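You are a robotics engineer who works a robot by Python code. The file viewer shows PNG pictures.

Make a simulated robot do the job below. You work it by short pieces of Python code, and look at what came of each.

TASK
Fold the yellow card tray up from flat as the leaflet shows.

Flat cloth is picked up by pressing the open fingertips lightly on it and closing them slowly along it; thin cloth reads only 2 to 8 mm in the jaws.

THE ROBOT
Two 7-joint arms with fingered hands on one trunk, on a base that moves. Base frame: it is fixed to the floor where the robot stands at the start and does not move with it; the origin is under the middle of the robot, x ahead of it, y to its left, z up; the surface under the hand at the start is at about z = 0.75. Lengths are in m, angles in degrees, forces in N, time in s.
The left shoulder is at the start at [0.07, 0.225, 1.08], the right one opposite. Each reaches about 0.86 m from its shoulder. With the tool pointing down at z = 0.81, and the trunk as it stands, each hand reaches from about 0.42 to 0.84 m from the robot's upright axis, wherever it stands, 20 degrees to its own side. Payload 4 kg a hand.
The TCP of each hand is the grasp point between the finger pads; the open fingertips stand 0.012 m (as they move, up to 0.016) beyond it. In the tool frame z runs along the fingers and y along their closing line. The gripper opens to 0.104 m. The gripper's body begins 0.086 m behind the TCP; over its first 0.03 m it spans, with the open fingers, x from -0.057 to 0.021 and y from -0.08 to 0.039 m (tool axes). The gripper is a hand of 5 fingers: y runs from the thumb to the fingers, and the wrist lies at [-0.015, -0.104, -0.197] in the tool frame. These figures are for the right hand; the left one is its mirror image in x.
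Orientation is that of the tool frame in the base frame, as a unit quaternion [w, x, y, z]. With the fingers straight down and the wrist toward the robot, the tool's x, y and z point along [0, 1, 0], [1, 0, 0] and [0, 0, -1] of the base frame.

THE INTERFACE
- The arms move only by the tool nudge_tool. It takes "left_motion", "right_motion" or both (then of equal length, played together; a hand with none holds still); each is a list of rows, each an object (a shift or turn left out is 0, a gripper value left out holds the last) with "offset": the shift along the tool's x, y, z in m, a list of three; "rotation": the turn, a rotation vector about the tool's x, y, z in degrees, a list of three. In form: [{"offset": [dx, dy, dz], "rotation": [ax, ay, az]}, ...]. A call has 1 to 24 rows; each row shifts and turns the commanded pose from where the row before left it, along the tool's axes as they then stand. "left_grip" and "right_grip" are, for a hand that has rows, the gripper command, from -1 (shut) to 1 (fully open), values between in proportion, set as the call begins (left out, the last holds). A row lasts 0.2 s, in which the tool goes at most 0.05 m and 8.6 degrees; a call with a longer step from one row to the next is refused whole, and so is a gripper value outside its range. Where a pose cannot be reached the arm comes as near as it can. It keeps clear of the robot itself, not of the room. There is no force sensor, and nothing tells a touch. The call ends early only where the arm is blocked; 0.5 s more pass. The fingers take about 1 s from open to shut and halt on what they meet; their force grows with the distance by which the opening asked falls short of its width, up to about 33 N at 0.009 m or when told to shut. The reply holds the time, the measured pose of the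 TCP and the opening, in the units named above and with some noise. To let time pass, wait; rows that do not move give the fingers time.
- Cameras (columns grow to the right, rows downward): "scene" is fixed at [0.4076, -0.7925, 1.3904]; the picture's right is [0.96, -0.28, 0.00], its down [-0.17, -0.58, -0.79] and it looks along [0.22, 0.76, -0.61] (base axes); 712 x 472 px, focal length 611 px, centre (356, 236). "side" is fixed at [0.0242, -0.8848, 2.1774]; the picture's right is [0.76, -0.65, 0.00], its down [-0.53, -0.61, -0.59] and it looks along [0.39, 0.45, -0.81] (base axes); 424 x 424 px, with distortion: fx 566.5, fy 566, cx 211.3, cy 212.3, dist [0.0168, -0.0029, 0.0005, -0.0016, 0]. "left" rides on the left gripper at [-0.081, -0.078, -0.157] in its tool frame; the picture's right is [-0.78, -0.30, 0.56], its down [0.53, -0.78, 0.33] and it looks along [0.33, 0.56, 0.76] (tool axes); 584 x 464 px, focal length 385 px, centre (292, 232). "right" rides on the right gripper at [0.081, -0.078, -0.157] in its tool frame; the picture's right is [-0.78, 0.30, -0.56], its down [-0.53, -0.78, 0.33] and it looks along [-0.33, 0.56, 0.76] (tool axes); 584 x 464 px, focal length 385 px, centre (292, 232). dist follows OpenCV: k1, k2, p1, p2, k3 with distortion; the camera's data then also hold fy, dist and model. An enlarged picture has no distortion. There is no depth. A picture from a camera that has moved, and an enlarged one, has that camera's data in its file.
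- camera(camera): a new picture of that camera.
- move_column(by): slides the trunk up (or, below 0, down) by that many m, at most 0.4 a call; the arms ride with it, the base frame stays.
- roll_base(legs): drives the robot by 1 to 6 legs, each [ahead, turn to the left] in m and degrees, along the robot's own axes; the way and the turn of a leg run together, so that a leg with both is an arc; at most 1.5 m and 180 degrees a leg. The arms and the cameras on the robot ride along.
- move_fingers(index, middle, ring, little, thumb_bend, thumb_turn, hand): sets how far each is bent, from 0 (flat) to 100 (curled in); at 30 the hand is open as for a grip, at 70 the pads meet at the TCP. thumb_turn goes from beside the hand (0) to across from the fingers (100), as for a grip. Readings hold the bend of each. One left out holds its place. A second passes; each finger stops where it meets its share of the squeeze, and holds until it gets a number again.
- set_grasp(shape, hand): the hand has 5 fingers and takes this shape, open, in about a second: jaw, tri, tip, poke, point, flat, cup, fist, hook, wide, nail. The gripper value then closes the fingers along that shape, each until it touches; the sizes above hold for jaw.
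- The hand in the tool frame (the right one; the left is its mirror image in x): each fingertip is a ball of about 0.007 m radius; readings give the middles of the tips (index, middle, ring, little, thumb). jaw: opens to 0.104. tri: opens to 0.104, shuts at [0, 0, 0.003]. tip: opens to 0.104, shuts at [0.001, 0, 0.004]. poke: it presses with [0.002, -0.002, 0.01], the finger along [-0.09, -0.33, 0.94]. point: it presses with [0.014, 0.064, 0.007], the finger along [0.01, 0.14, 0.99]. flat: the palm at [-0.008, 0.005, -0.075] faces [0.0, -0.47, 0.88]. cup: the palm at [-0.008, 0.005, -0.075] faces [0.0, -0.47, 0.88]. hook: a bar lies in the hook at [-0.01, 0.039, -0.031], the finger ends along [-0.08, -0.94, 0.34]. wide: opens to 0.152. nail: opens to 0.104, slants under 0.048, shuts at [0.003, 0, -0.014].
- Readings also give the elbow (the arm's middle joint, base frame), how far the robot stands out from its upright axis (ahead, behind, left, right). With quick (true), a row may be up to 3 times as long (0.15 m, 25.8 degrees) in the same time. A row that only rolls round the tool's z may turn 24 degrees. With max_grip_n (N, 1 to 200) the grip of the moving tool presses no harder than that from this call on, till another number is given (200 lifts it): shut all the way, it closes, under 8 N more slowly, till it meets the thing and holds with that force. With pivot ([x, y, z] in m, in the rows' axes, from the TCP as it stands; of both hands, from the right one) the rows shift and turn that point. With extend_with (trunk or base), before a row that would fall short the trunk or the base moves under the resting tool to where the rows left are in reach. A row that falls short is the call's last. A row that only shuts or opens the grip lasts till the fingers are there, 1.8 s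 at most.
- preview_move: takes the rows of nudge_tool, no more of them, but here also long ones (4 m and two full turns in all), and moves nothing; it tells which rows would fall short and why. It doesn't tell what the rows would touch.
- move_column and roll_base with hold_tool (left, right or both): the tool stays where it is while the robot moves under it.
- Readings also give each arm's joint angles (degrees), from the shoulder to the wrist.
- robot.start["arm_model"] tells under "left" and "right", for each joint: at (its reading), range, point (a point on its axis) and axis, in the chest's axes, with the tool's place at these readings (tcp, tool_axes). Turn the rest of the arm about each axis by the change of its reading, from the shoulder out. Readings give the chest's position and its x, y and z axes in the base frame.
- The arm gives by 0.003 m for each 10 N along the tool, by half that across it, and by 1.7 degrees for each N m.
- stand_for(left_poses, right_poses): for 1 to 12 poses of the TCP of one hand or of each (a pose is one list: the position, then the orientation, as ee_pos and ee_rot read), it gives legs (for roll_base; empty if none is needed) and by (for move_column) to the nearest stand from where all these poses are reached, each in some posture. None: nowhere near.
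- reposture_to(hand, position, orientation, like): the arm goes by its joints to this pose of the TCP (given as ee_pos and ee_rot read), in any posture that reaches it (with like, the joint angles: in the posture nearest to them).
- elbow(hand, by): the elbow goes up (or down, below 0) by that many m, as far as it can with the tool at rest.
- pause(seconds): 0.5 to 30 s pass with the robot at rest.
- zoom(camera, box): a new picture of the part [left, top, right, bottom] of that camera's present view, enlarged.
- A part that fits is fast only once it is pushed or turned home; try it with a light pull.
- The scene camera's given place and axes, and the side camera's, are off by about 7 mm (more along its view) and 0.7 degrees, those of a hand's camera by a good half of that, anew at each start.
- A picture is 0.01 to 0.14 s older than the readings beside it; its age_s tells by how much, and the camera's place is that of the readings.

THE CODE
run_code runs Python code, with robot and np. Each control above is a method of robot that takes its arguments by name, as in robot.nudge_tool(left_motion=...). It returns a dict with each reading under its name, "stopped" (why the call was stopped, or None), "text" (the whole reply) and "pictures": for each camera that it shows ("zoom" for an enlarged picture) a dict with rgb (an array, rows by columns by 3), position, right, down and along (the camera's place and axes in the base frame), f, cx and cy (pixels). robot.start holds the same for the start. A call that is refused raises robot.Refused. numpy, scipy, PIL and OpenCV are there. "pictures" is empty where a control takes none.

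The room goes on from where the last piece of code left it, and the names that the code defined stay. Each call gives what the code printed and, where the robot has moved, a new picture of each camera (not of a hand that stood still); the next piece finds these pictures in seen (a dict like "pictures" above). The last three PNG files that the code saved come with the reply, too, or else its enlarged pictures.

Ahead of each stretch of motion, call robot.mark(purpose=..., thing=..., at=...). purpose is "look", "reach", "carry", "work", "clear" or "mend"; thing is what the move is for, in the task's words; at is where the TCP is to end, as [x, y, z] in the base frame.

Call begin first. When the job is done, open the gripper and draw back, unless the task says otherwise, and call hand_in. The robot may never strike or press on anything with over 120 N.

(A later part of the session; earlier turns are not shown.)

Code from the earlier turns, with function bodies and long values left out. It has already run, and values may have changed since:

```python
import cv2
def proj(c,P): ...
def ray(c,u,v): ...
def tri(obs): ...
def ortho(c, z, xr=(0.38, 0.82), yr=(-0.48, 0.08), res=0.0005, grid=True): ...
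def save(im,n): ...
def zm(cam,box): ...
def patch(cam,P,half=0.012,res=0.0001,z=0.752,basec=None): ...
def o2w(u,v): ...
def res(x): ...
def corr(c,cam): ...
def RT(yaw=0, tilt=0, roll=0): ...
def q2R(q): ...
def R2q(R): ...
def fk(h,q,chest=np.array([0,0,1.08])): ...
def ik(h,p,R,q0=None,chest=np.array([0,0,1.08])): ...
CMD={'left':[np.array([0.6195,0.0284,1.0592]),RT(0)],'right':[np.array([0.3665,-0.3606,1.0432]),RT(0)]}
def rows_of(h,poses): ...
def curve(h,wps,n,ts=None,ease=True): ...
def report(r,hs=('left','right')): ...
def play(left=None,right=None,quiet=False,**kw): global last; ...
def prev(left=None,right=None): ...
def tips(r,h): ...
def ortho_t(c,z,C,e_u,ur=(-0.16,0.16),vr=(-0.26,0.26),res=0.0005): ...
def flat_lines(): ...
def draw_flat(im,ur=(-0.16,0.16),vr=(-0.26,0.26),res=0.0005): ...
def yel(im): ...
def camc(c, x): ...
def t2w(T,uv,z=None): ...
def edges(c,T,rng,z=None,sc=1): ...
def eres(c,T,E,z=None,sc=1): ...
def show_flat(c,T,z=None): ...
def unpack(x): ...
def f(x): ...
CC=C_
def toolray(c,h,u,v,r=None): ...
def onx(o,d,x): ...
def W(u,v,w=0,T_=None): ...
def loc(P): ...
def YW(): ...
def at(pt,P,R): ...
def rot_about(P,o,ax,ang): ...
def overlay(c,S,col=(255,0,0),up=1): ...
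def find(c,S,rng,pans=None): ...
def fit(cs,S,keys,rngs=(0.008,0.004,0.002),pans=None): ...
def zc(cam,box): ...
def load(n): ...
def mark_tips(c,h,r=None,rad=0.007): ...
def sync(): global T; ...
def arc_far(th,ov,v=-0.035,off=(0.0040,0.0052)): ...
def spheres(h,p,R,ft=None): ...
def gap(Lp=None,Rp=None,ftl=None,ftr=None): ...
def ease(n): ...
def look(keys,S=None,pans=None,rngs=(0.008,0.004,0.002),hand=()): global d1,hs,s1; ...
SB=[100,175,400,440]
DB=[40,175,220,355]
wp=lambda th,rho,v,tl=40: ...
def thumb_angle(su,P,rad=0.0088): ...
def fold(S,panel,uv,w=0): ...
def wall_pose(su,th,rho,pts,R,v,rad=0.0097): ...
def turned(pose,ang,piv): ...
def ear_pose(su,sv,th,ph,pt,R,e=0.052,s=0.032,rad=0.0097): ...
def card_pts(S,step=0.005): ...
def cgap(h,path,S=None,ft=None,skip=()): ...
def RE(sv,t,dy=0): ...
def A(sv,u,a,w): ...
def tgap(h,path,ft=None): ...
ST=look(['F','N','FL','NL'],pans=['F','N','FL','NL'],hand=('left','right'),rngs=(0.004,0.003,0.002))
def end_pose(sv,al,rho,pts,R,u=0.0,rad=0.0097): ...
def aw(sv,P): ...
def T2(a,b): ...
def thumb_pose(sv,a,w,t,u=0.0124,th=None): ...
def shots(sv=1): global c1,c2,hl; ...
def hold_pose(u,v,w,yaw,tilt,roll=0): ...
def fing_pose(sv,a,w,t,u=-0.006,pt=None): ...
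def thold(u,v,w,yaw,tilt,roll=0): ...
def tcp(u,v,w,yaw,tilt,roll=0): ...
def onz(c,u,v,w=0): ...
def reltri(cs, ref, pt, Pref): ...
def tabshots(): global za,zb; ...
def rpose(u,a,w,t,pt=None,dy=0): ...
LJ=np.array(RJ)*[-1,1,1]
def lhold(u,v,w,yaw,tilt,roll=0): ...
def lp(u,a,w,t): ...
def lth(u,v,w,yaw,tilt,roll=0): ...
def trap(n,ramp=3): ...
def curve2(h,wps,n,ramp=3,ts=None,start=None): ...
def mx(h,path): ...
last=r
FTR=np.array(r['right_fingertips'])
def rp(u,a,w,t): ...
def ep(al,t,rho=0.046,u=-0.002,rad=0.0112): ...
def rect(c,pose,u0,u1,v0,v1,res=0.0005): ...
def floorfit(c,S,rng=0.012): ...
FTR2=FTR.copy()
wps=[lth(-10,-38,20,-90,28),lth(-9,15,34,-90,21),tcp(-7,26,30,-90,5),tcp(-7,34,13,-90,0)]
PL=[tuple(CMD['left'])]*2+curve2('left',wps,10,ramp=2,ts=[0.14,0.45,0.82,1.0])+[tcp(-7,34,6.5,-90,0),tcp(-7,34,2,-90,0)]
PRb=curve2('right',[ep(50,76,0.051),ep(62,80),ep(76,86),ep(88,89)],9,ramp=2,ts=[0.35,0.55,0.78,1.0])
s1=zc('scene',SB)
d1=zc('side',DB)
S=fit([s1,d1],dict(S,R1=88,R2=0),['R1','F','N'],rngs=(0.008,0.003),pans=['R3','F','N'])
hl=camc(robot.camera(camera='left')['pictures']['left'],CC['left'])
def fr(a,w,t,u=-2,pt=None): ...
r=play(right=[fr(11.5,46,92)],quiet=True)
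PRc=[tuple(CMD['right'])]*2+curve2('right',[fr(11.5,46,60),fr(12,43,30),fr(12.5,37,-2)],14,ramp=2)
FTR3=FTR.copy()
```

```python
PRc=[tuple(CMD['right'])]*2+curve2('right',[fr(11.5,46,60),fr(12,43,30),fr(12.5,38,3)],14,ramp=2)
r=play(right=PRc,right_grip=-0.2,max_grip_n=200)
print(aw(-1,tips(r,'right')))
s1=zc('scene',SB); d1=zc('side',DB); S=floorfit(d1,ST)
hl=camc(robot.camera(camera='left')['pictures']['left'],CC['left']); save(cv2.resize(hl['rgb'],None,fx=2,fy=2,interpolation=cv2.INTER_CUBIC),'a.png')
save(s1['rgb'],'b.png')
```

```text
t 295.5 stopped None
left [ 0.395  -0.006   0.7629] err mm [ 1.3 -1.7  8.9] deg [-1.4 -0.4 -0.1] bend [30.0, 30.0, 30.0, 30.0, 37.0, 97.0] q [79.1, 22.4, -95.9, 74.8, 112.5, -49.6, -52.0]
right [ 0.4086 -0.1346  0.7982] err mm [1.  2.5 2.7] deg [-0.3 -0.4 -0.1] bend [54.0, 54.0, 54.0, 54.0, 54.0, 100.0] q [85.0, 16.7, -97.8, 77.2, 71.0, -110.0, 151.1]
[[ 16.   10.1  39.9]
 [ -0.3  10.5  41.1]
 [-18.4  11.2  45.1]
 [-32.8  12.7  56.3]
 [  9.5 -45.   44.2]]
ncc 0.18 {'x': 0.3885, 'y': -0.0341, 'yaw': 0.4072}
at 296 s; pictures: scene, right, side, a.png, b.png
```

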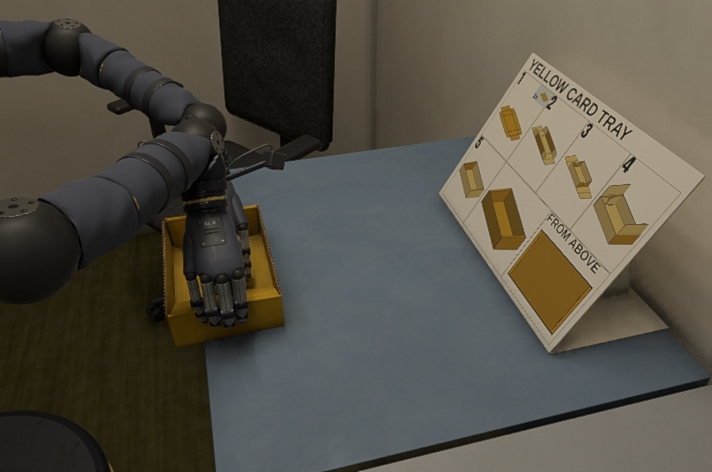

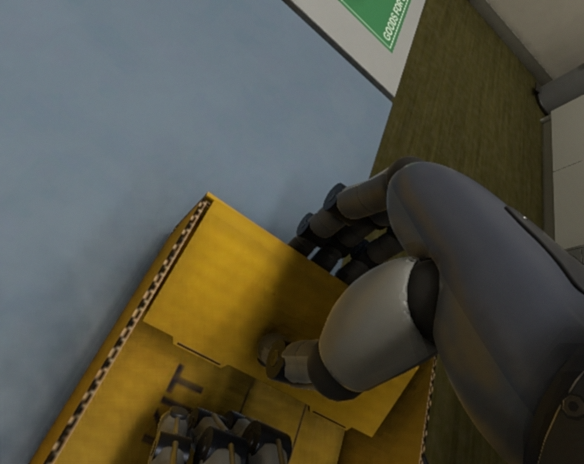

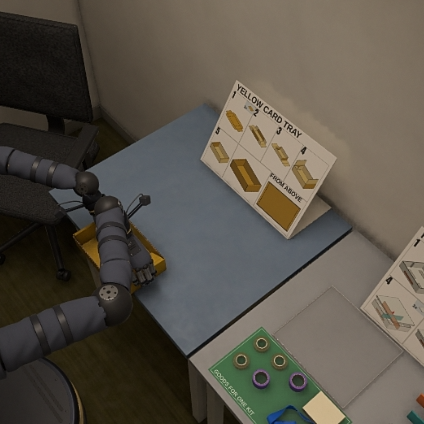

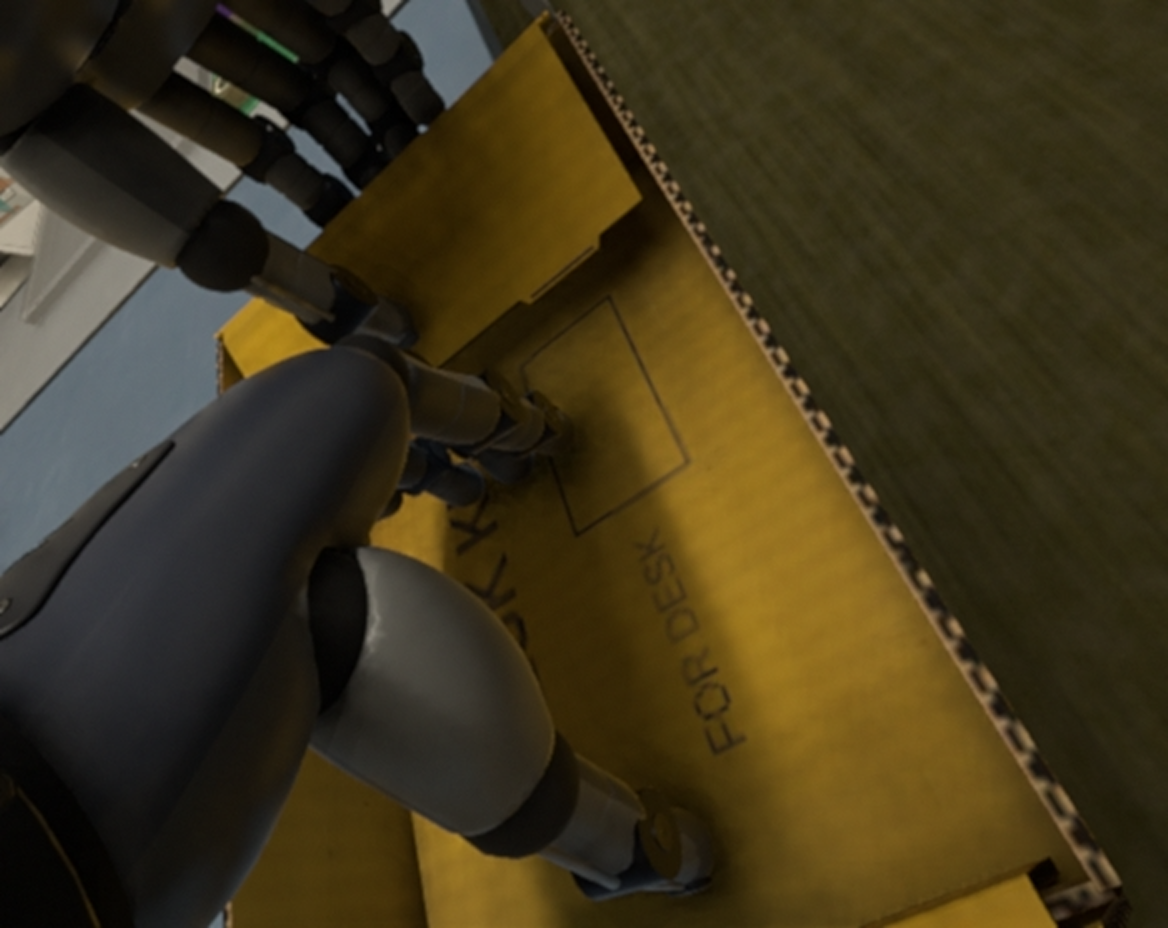

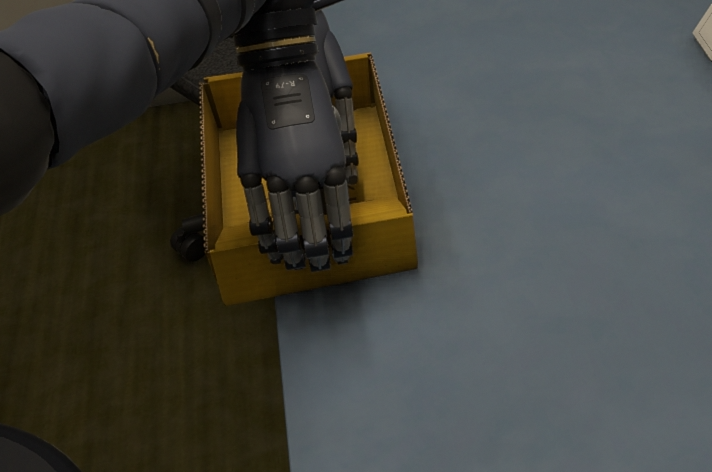

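```python
def tc(a,w,t,u=9): return (A(-1,u/1000,a/1000,w/1000),RE(-1,t))
print(aw(-1,CMD['right'][0]))
PRd=curve2('right',[tc(-6,33,1),tc(-0.5,26,-2)],5,ramp=1.5)
print(gap(None,PRd,LJ,FTR2))
robot.mark(purpose='work',thing='right inner wall and tabs of the yellow card tray',at=[float(x) for x in PRd[-1][0]])
r=play(right=PRd,right_grip=-1,max_grip_n=10)
print(r['right_opening']); print(aw(-1,tips(r,'right')))
hl=camc(robot.camera(camera='left')['pictures']['left'],CC['left']); save(cv2.resize(hl['rgb'],None,fx=2,fy=2,interpolation=cv2.INTER_CUBIC),'a.png')
```

```text
[[  9.1 -15.   43.5]]
[26 25 25 25 25]
t 297.2 stopped None
left [ 0.3948 -0.0062  0.7628] err mm [ 1.1 -1.9  8.8] deg [-1.4 -0.4 -0.3] bend [30.0, 30.0, 30.0, 30.0, 37.0, 97.0] q [79.4, 22.4, -95.9, 75.0, 112.5, -49.8, -51.8]
right [ 0.4093 -0.1501  0.7815] err mm [2.  1.5 3.5] deg [-0.1 -0.4  0.1] bend [68.0, 68.0, 69.0, 69.0, 55.0, 100.0] q [88.7, 14.6, -108.2, 75.7, 75.4, -106.5, 152.6]
0.0173
[[ 16.8   7.3  24.8]
 [ -0.1   6.7  24.3]
 [-17.8   6.9  29.1]
 [-32.    8.4  41.2]
 [ 10.6 -33.4  25.3]]
at 297 s; pictures: scene, right, side, a.png
```

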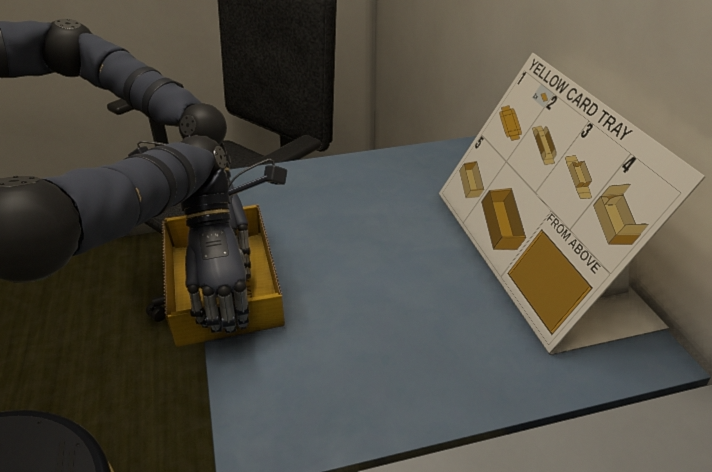

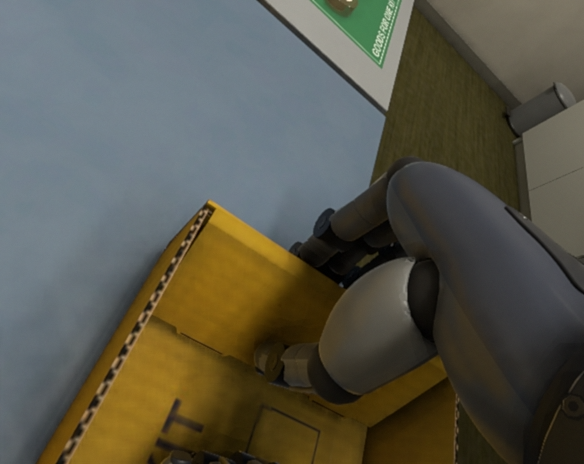

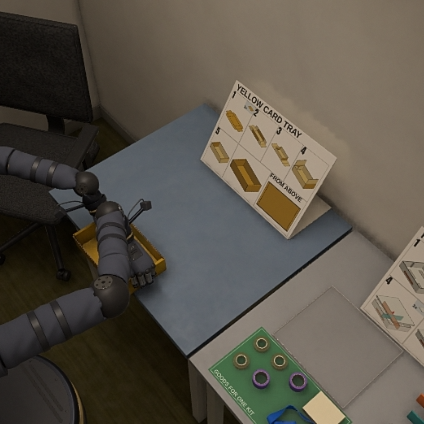

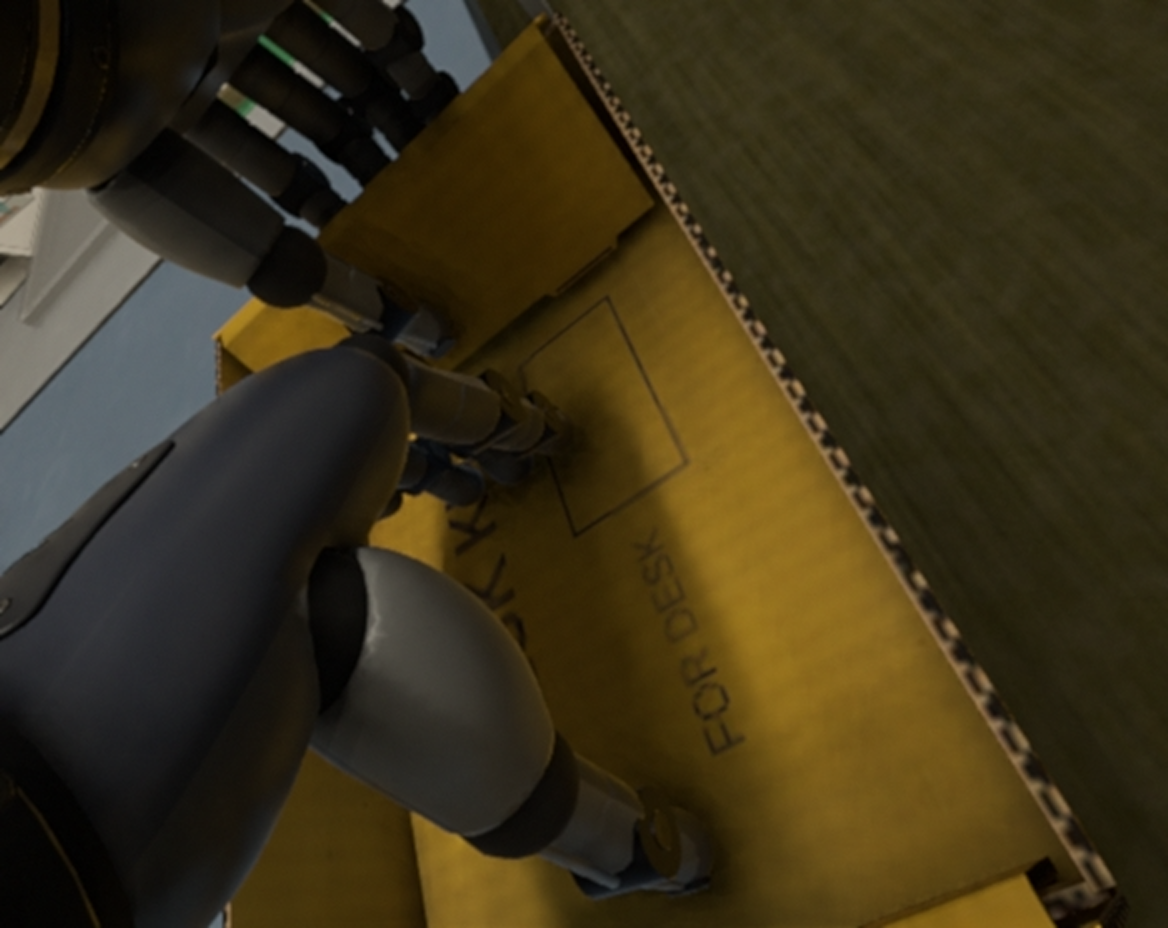

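```python
r=play(right=[tc(1,29,-2)]*5,right_grip=-1,max_grip_n=200)
print(r['right_opening']); print(aw(-1,tips(r,'right')))
hl=camc(robot.camera(camera='left')['pictures']['left'],CC['left']); save(cv2.resize(hl['rgb'],None,fx=2,fy=2,interpolation=cv2.INTER_CUBIC),'a.png')
```

```text
t 300.2 stopped None
left [ 0.3952 -0.0064  0.763 ] err mm [ 1.5 -2.1  9. ] deg [-1.6 -0.6 -0. ] bend [30.0, 30.0, 30.0, 30.0, 38.0, 97.0] q [79.3, 22.6, -95.7, 75.1, 112.6, -49.7, -51.9]
right [ 0.4089 -0.1547  0.7807] err mm [ 1.7 -1.6 -0.3] deg [-0.4 -0.2  0.1] bend [70.0, 71.0, 71.0, 72.0, 62.0, 100.0] q [88.8, 14.9, -108.4, 76.0, 75.2, -106.7, 152.4]
0.0001
[[ 16.9   4.4  25.4]
 [ -0.9   5.1  24.4]
 [-16.6   5.   30. ]
 [-31.2   6.   42.3]
 [ 10.8 -12.8  26.3]]
at 300 s; pictures: scene, right, side, a.png
```

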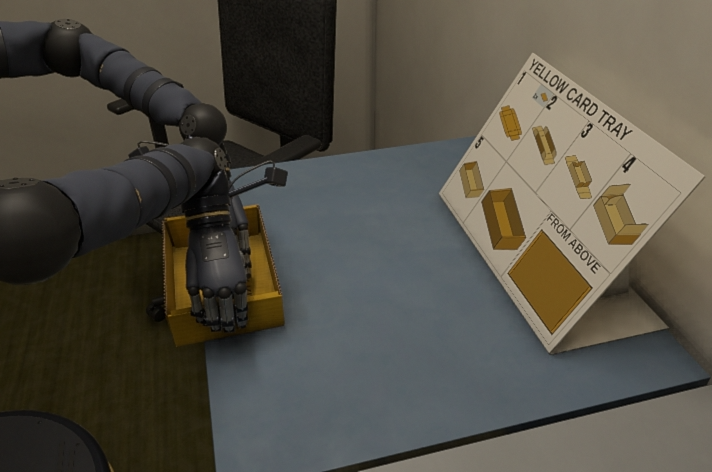

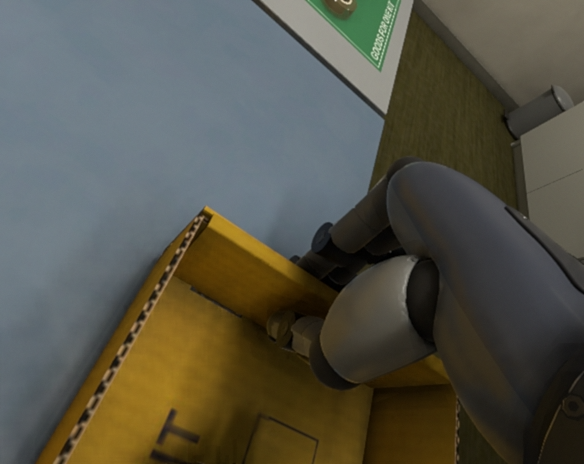

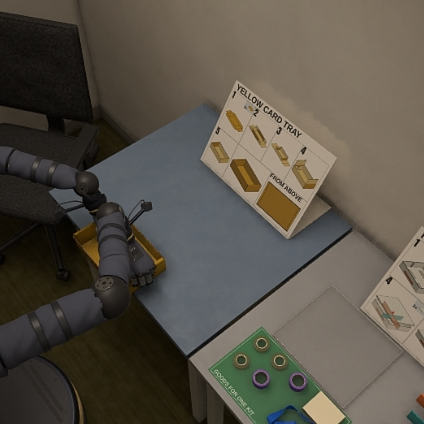

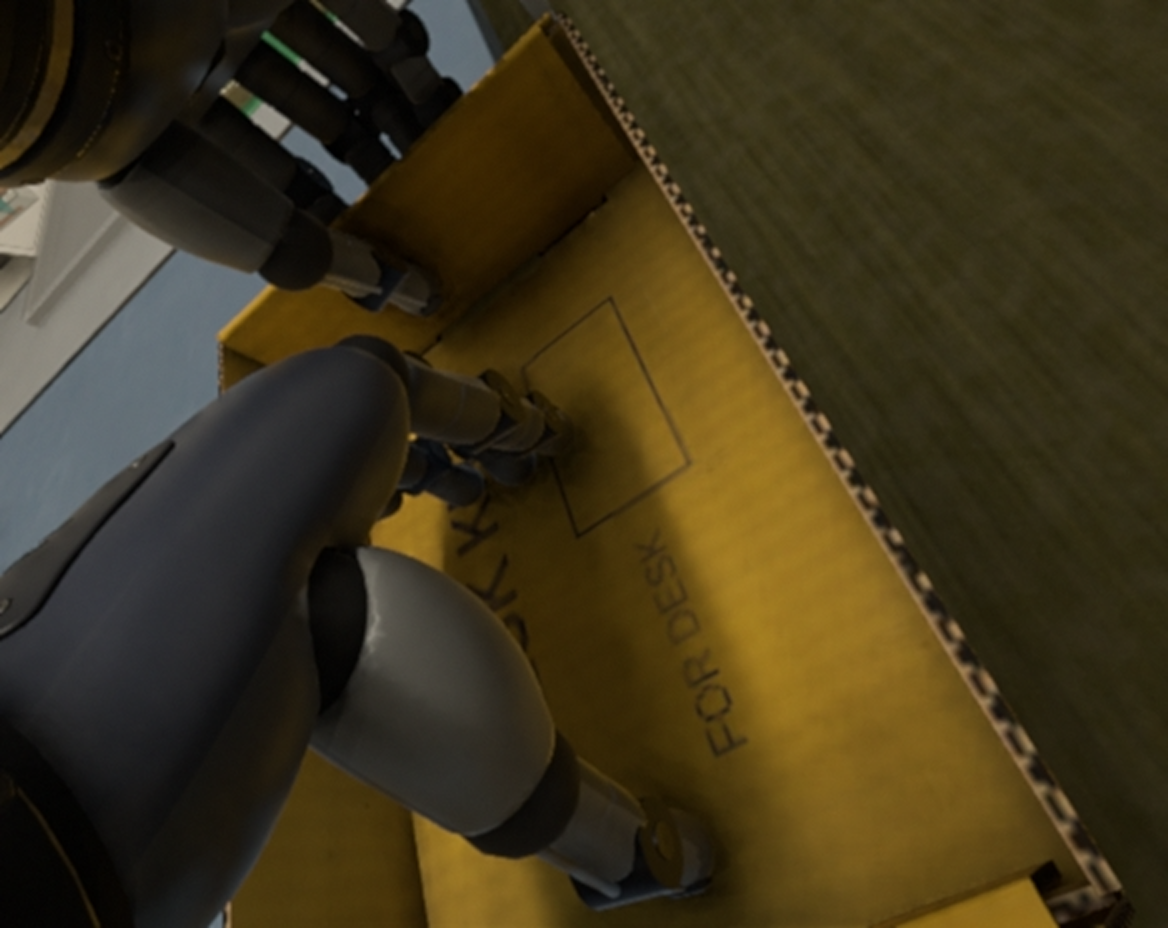

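```python
p,R=CMD['right']
PRe=[(p+[0,0,-d],R) for d in(0.002,0.006,0.009,0.011)]
robot.mark(purpose='work',thing='right inner wall and tabs of the yellow card tray',at=[float(x) for x in PRe[-1][0]])
r=play(right=PRe,max_grip_n=22)
print(r['right_opening']); print(aw(-1,tips(r,'right')))
def tabz(cam,P,sz=44):
    c=camc(robot.camera(camera=cam)['pictures'][cam],CC[cam]); q=np.ravel(proj(c,P)); h=int(sz*0.8)
    x0=int(np.clip(q[0]-sz/2,0,584-sz)); y0=int(np.clip(q[1]-h/2,0,464-h)); return zc(cam,[x0,y0,x0+sz,y0+h])
def br(z,g=2.0): return np.clip(z['rgb'].astype(float)*g,0,255).astype(np.uint8)
save(np.hstack([br(tabz('right',W(0.041,-0.109,0),80)),br(tabz('left',W(-0.041,-0.109,0),56),2.4)]),'a.png')
```

```text
t 301.5 stopped None
left [ 0.3938 -0.0043  0.763 ] err mm [0.1 0.  9. ] deg [-1.5 -0.7 -0. ] bend [30.0, 30.0, 30.0, 30.0, 38.0, 98.0] q [79.2, 22.6, -95.8, 74.9, 112.5, -49.6, -52.0]
right [ 0.409  -0.1549  0.7802] err mm [ 1.8 -1.8 10.2] deg [-0.4 -0.7  0.1] bend [70.0, 71.0, 71.0, 72.0, 62.0, 100.0] q [88.3, 14.8, -108.2, 75.5, 74.8, -106.5, 152.4]
0.0001
[[ 17.    4.6  25. ]
 [ -0.3   5.8  22.9]
 [-16.3   6.9  29. ]
 [-31.2   6.2  41.4]
 [ 10.9 -12.6  25.8]]
at 302 s; pictures: scene, side, a.png
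```

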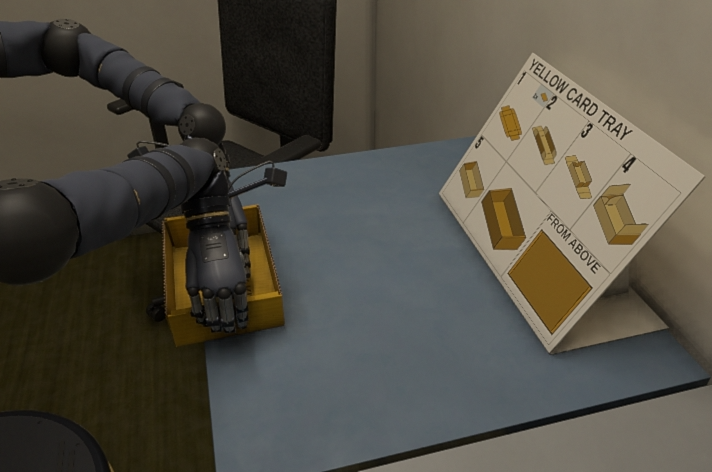

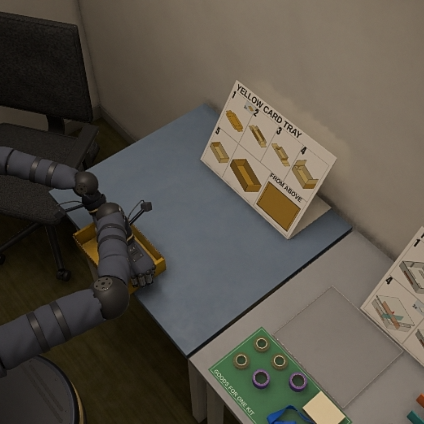

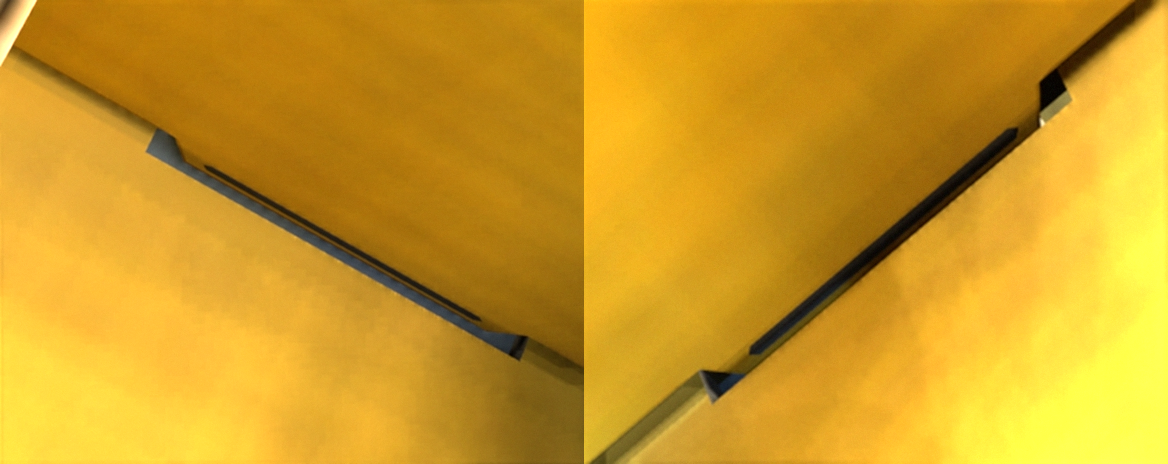

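```python
c0=camc(robot.start['pictures']['scene'],CC['scene']); c00=camc(robot.start['pictures']['side'],CC['side'])
m=yel(c0['rgb'])>0.5
n,lab,st,cen=cv2.connectedComponentsWithStats(m.astype(np.uint8)); k=1+np.argmax(st[1:,4]); ys,xs=np.where(lab==k)
P=np.array([onz(c0,x,y) for x,y in zip(xs[::7],ys[::7])]); rc=cv2.minAreaRect((P[:,:2]*1000).astype(np.float32)); print(rc)
save(c0['rgb'],'a.png')
p,R=CMD['right']
for dx in (0.08,0.12,0.16): prev(right=[(p+[dx,0,0.011],R)])
```

```text
((593.9913940429688, -226.60842895507812), (267.90814208984375, 481.63092041015625), 9.346811294555664)
every row is in reach
right fingertips at the last pose, as now bent (base frame): [[0.495, -0.154, 0.777], [0.478, -0.155, 0.777], [0.462, -0.155, 0.781], [0.447, -0.154, 0.794], [0.489, -0.136, 0.779]]
every row is in reach
right fingertips at the last pose, as now bent (base frame): [[0.535, -0.154, 0.777], [0.518, -0.155, 0.777], [0.502, -0.155, 0.781], [0.487, -0.154, 0.794], [0.529, -0.136, 0.779]]
right hand would fall short: row 1 (row 1: the arm is stretched; short by 0.041 m and 0.0 degrees; no clear posture reaches the last pose from here; it does with the base 0.1 m ahead and 0.0 to the left; it does with the tool turned by [21.0, -22.0, 1.0] degrees about the base axes; with extend_with the robot looks for a place from which the rows are in reach)
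right fingertips at the last pose, as now bent (base frame): [[0.575, -0.154, 0.777], [0.558, -0.155, 0.777], [0.542, -0.155, 0.781], [0.527, -0.154, 0.794], [0.569, -0.136, 0.779]]
at 304 s; pictures: scene, side, a.png
```

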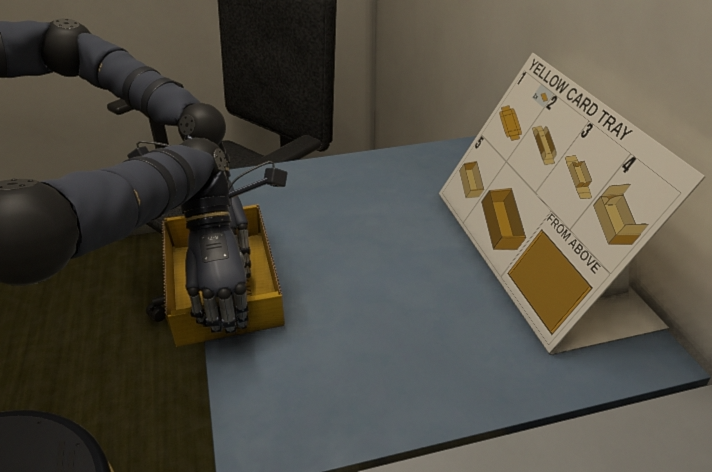

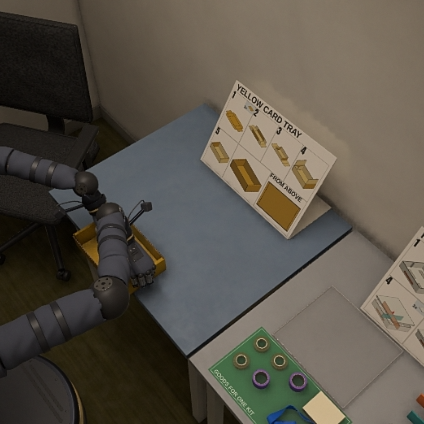

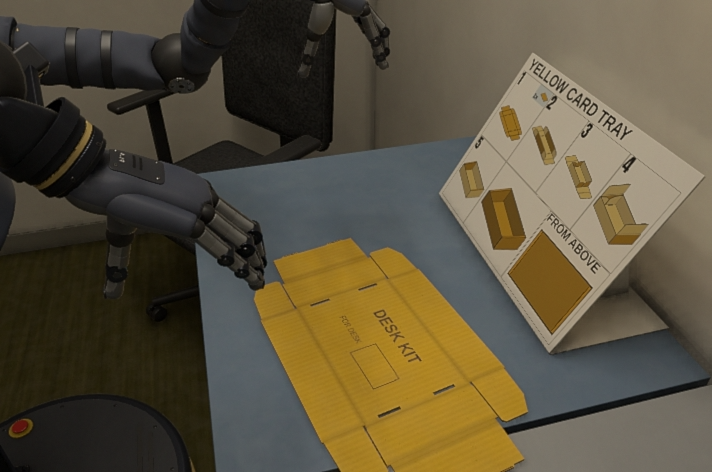

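```python
p,R=CMD['right']
PRf=[(p+[0,0,d],R) for d in(0.004,0.009,0.012)]
robot.mark(purpose='clear',thing='right inner wall of the yellow card tray',at=[float(x) for x in PRf[-1][0]])
r=play(right=PRf,right_grip=-0.35,max_grip_n=200)
print(r['right_opening']); print(aw(-1,tips(r,'right')))
save(np.hstack([br(tabz('right',W(0.041,-0.109,0),80)),br(tabz('left',W(-0.041,-0.109,0),56),2.4)]),'a.png')
s1=zc('scene',SB); S=dict(ST,R1=89,R2=92,R3=88); save(overlay(s1,S,up=2),'b.png')
```

```text
t 304.7 stopped None
left [ 0.3947 -0.0057  0.7627] err mm [ 1.  -1.4  8.7] deg [-1.5 -0.4  0.2] bend [30.0, 30.0, 30.0, 30.0, 38.0, 97.0] q [79.4, 22.5, -95.9, 75.1, 112.5, -49.7, -51.6]
right [ 0.4103 -0.152   0.7821] err mm [3.1 1.1 0.1] deg [-0.1 -0.1  0.1] bend [55.0, 57.0, 60.0, 61.0, 58.0, 100.0] q [88.5, 14.8, -107.7, 75.9, 75.2, -106.8, 152.3]
0.0363
[[ 18.4  27.1  28. ]
 [  1.4  23.5  27.7]
 [-15.3  21.4  30.8]
 [-30.1  20.4  43. ]
 [ 12.3 -28.8  26.2]]
at 305 s; pictures: scene, right, side, a.png, b.png
```

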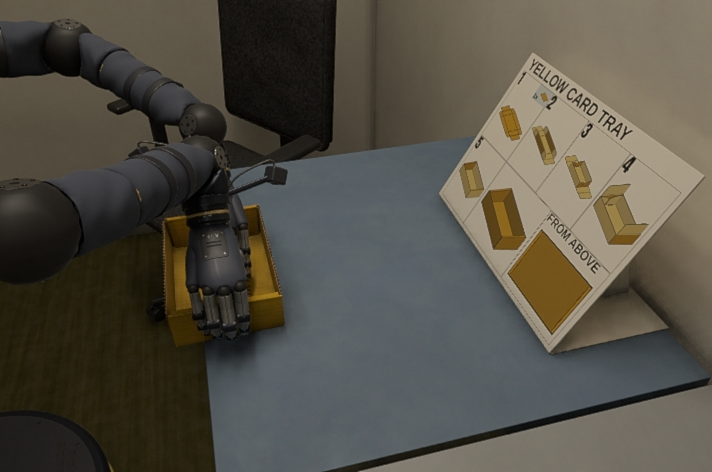

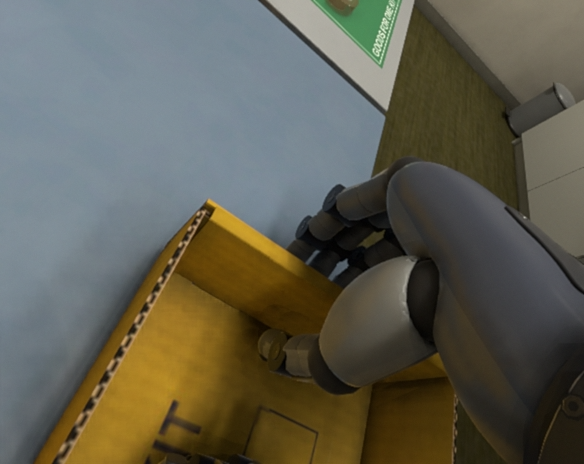

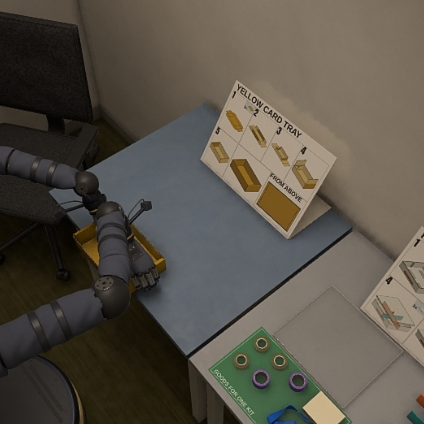

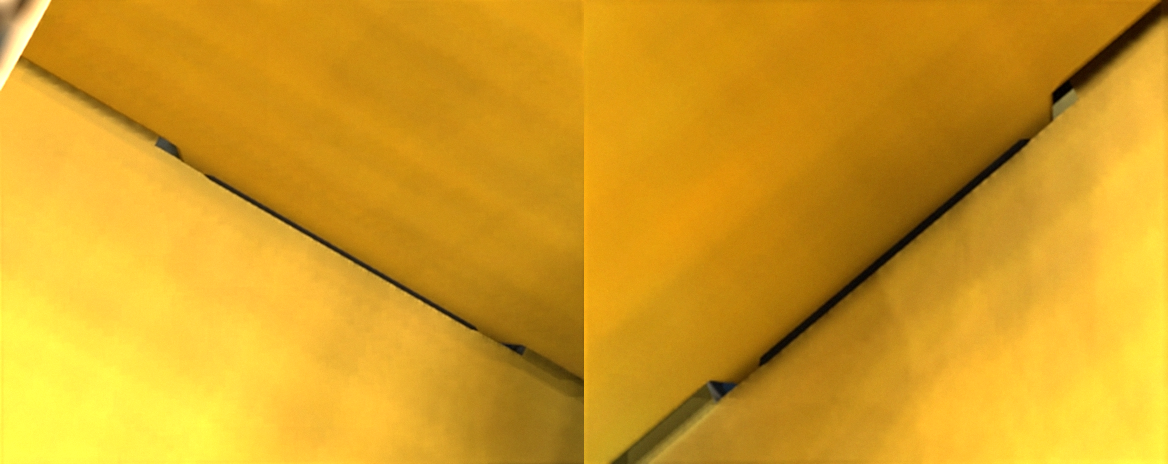

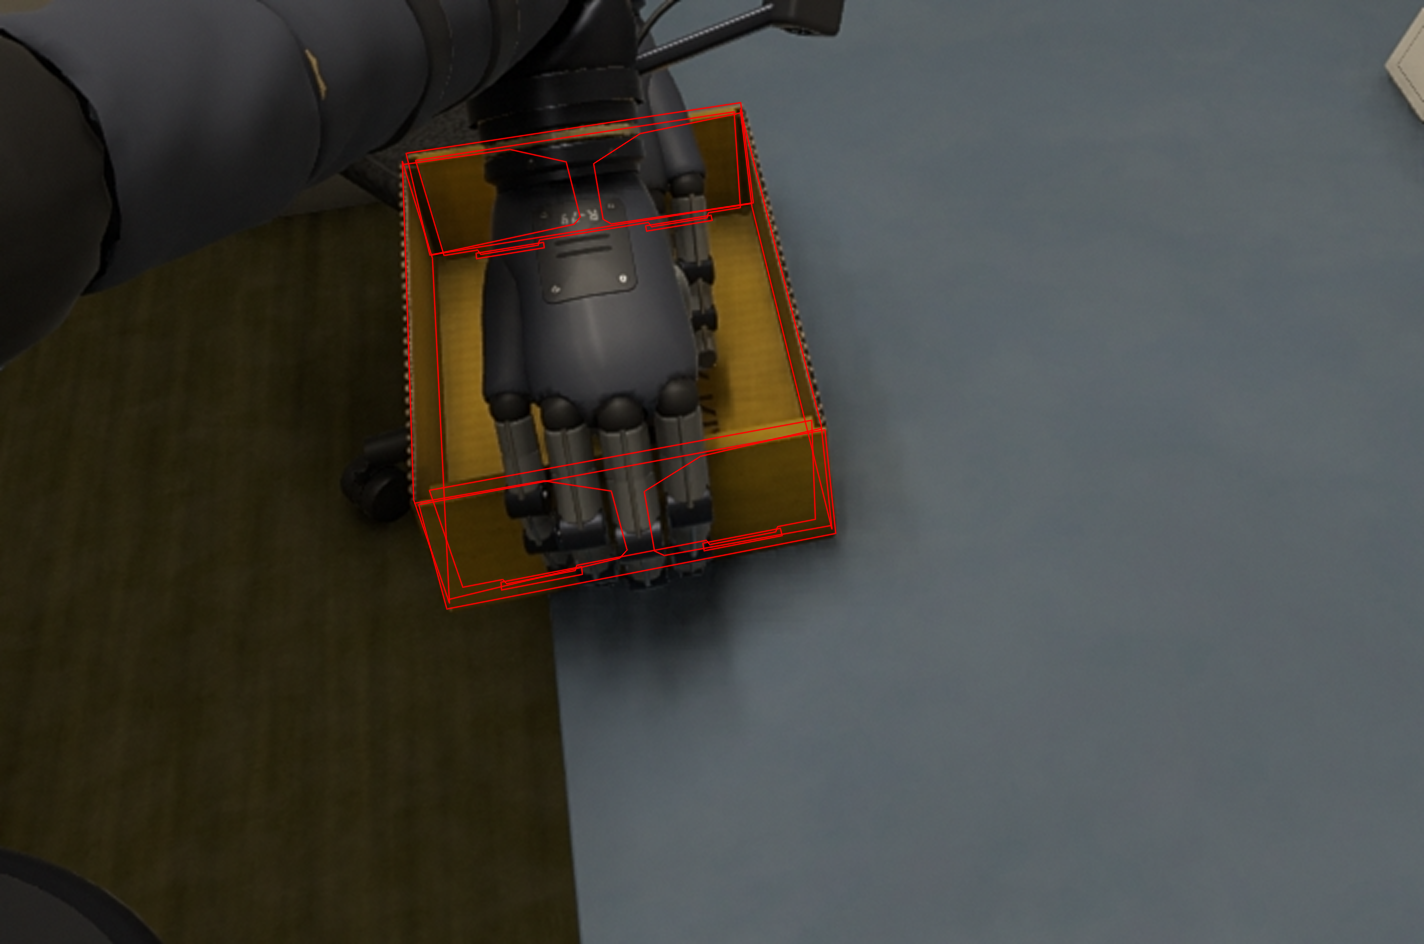

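```python
import inspect
c1=zc('scene',SB); d1=zc('side',DB)
print(SB,DB)
print(floorfit(d1,ST))
from PIL import Image
save(c1['rgb'],'a.png'); save(d1['rgb'],'b.png')
rc=robot.camera(camera='right')['pictures']['right']; save(rc['rgb'],'c.png')
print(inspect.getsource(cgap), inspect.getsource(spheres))
print(aw(-1,tips(last,'right')))
```

```text
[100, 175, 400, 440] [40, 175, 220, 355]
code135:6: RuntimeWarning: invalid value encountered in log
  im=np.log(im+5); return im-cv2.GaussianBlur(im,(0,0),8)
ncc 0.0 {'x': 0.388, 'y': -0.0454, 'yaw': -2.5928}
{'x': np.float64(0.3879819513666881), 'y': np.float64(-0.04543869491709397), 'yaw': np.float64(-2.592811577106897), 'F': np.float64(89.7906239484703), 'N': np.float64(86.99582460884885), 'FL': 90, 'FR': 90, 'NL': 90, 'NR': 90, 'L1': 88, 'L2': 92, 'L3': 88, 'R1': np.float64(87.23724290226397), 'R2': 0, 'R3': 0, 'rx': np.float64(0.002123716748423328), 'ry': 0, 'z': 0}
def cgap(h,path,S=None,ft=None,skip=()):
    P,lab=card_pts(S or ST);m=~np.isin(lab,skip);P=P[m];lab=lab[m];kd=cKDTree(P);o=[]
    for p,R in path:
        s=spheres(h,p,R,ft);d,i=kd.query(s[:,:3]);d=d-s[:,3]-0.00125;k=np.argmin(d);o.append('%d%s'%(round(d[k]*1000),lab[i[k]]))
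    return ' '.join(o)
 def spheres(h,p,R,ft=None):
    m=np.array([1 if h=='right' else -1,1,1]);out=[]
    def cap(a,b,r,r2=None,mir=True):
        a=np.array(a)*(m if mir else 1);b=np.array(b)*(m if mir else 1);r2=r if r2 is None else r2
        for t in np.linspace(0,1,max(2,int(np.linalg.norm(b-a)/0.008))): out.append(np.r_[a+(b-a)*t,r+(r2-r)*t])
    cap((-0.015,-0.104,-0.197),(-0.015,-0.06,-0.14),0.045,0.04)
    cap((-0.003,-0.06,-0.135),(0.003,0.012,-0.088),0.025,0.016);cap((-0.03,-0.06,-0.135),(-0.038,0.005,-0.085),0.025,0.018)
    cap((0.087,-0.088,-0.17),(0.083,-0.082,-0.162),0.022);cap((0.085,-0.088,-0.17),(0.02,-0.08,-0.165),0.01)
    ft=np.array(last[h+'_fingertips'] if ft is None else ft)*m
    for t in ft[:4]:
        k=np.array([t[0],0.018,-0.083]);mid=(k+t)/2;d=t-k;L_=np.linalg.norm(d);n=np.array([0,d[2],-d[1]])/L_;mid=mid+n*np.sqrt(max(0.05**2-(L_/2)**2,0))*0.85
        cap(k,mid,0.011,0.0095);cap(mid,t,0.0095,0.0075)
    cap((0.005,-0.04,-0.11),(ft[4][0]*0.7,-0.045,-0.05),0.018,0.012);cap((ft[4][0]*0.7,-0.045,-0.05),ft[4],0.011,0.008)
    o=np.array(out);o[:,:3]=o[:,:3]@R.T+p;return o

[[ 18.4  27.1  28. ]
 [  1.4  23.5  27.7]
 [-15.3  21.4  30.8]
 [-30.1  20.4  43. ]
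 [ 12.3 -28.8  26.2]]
at 308 s; pictures: a.png, b.png, c.png
```

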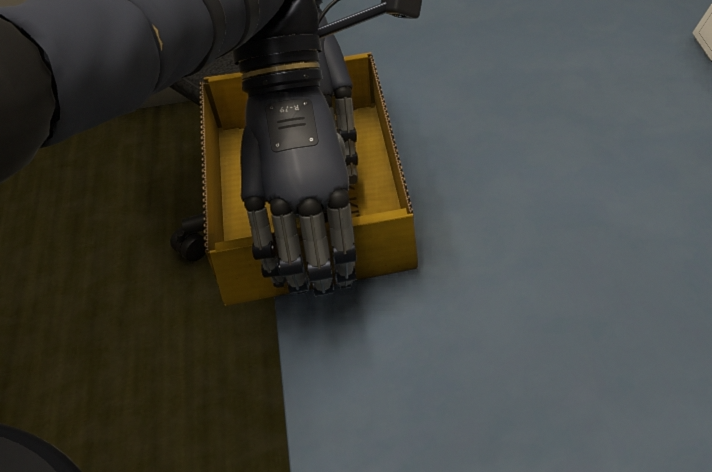

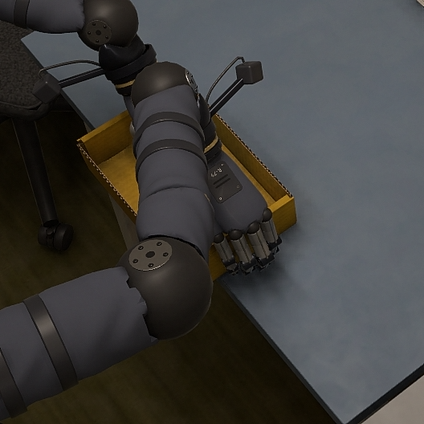

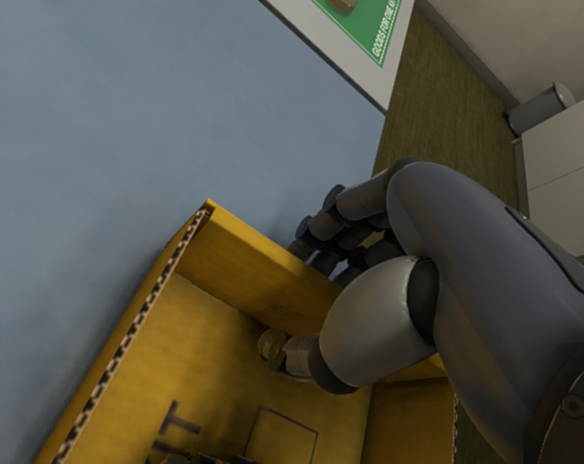

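```python
print(ST['x'],ST['y'],ST['yaw'])
ft=np.array(last['right_fingertips']); pt=ft[:2].mean(0)
print(pt, aw(-1,CMD['right'][0]+CMD['right'][1]@pt), aw(-1,np.array([last['right_ee_pos']])),aw(-1,CMD['right'][0][None]))
def pw(a,w,t,u=6): return at(pt,A(-1,u/1000,a/1000,w/1000),RE(-1,t))
S2=dict(ST,R1=89,R2=92,R3=88)
wps=[pw(25,55,-2,7),pw(18,76,-1,6),pw(2,78,0,5),pw(-3.5,71,0,4),pw(-3.5,67,0,4)]
path=curve('right',wps,8)
print(mx('right',path)); print('gap',gap(None,path)); print(cgap('right',path,S2))
for p,R in path: print(np.round(aw(-1,p+ft@R.T)[[0,1,2,4]].ravel(),0))
prev(right=path+[pw(-3.5,59.5,0,4)])
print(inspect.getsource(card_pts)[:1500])
```

```text
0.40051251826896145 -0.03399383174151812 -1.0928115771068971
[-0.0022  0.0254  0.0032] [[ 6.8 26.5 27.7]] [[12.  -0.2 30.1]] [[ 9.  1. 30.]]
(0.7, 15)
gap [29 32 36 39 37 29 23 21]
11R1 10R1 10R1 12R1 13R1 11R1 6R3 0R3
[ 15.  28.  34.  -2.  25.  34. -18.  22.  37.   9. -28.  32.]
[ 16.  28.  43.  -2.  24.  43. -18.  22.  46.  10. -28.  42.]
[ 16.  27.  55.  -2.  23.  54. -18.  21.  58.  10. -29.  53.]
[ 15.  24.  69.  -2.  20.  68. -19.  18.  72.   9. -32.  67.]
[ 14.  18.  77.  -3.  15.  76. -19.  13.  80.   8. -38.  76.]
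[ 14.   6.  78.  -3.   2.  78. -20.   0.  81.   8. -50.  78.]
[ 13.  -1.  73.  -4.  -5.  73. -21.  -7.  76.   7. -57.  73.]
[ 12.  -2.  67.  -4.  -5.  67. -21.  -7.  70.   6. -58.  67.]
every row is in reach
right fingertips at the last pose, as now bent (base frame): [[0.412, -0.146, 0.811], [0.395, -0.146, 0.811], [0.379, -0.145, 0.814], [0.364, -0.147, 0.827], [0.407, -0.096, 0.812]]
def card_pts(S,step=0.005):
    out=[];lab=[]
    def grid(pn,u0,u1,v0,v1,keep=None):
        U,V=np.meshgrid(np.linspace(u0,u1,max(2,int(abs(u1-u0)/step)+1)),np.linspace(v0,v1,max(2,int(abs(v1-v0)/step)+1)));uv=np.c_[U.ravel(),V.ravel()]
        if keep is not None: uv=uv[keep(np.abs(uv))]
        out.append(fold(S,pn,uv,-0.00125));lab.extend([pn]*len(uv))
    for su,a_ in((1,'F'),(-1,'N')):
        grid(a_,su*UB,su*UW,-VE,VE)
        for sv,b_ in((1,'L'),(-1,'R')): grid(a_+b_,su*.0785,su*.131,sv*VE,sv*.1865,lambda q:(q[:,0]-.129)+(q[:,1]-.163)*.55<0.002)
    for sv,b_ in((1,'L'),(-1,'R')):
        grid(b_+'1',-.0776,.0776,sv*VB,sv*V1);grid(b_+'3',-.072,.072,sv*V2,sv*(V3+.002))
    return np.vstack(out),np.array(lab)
at 310 s; pictures: scene, side
```

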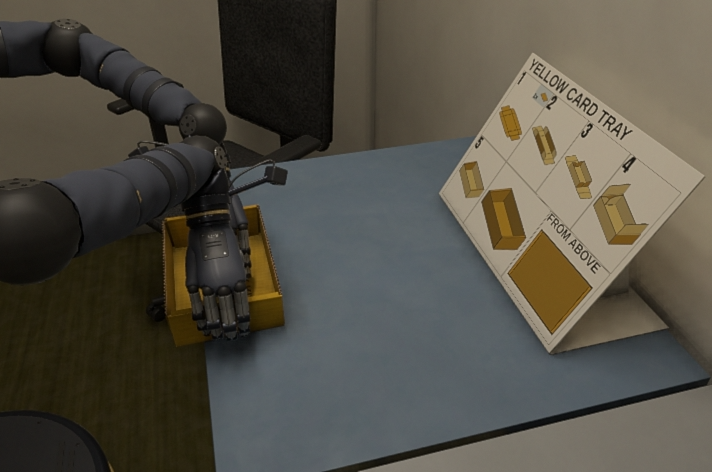

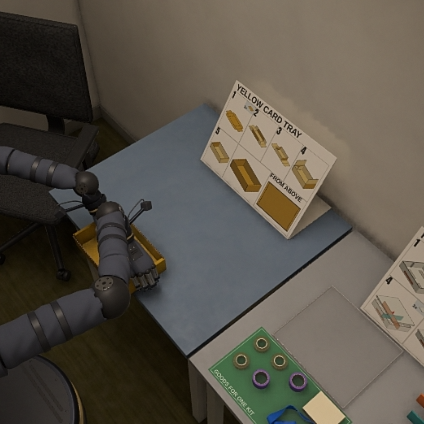

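```python
wps=[pw(25,55,-2,7),pw(18,76,-1,6),pw(3,78,0,5),pw(-2.5,71,0,4),pw(-2.5,66,0,4)]
path=curve('right',wps,8)+[pw(-2.5,63,0,4)]
robot.mark(purpose='work',thing='top of the right end wall of the yellow card tray',at=[float(x) for x in pw(-2.5,59.5,0,4)[0]])
r=play(right=path)
print(aw(-1,tips(r,'right')))
print(aw(-1,np.array([r['right_ee_pos']])),aw(-1,CMD['right'][0][None]))
c1=zc('scene',SB); save(c1['rgb'],'a.png'); save(r['pictures']['right']['rgb'],'c.png')
```

```text
t 312.3 stopped None
left [ 0.3947 -0.0049  0.7626] err mm [ 1.  -0.6  8.6] deg [-1.4 -0.6  0.1] bend [30.0, 30.0, 30.0, 30.0, 38.0, 97.0] q [79.3, 22.4, -96.0, 74.9, 112.4, -49.7, -51.6]
right [ 0.4069 -0.1219  0.8237] err mm [1.9 2.3 5.6] deg [-0.6 -0.5 -0.1] bend [58.0, 57.0, 57.0, 57.0, 58.0, 100.0] q [98.0, 10.2, -114.8, 75.9, 87.3, -103.4, 154.1]
[[ 14.5  -7.   67.5]
 [ -2.6  -7.   68.1]
 [-19.7  -5.7  71.3]
 [-33.6  -4.7  84. ]
 [  8.  -56.3  68.7]]
[[  8.1 -30.2  71.7]] [[  6.2 -27.9  66.1]]
Traceback (most recent call last):
  File "code151", line 7, in <module>
    c1=zc('scene',SB); save(c1['rgb'],'a.png'); save(r['pictures']['right']['rgb'],'c.png')
                                                     ~~~~~~~~~~~~~^^^^^^^^^
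KeyError: 'right'
at 312 s; pictures: scene, right, side, a.png
```

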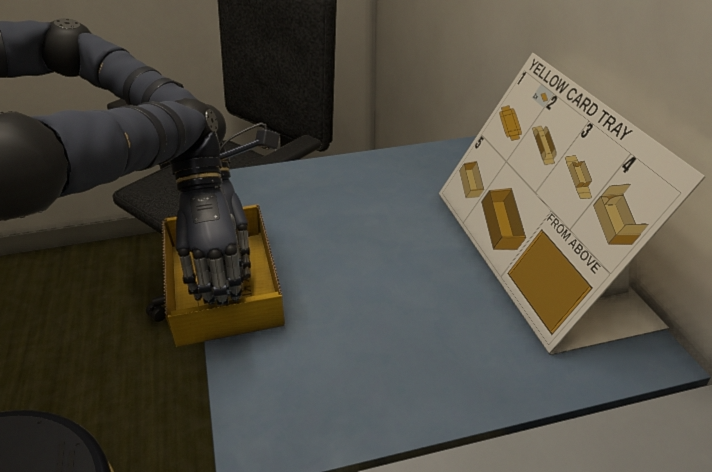

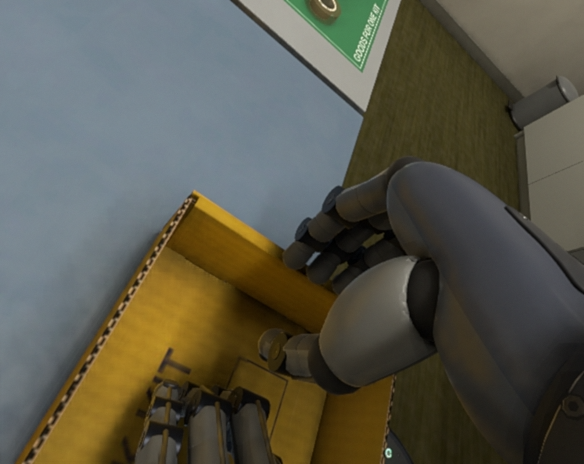

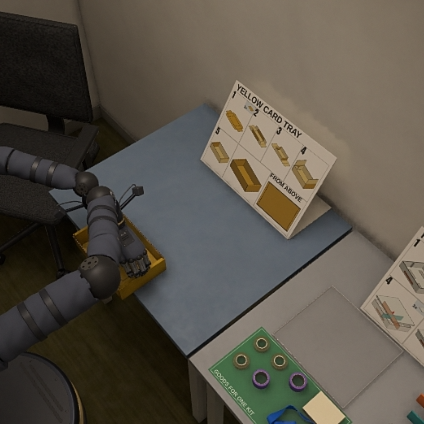

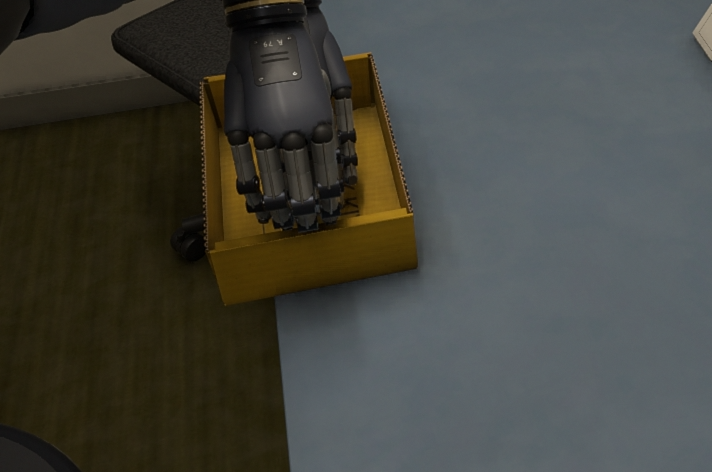

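```python
z1=tabz('right',W(0.041,-0.109,0),70)
save(br(z1,2.0),'a.png')
c2=zc('scene',[160,270,300,363]); save(br(c2,1.6),'b.png')
```

```text
at 315 s; pictures: a.png, b.png
```

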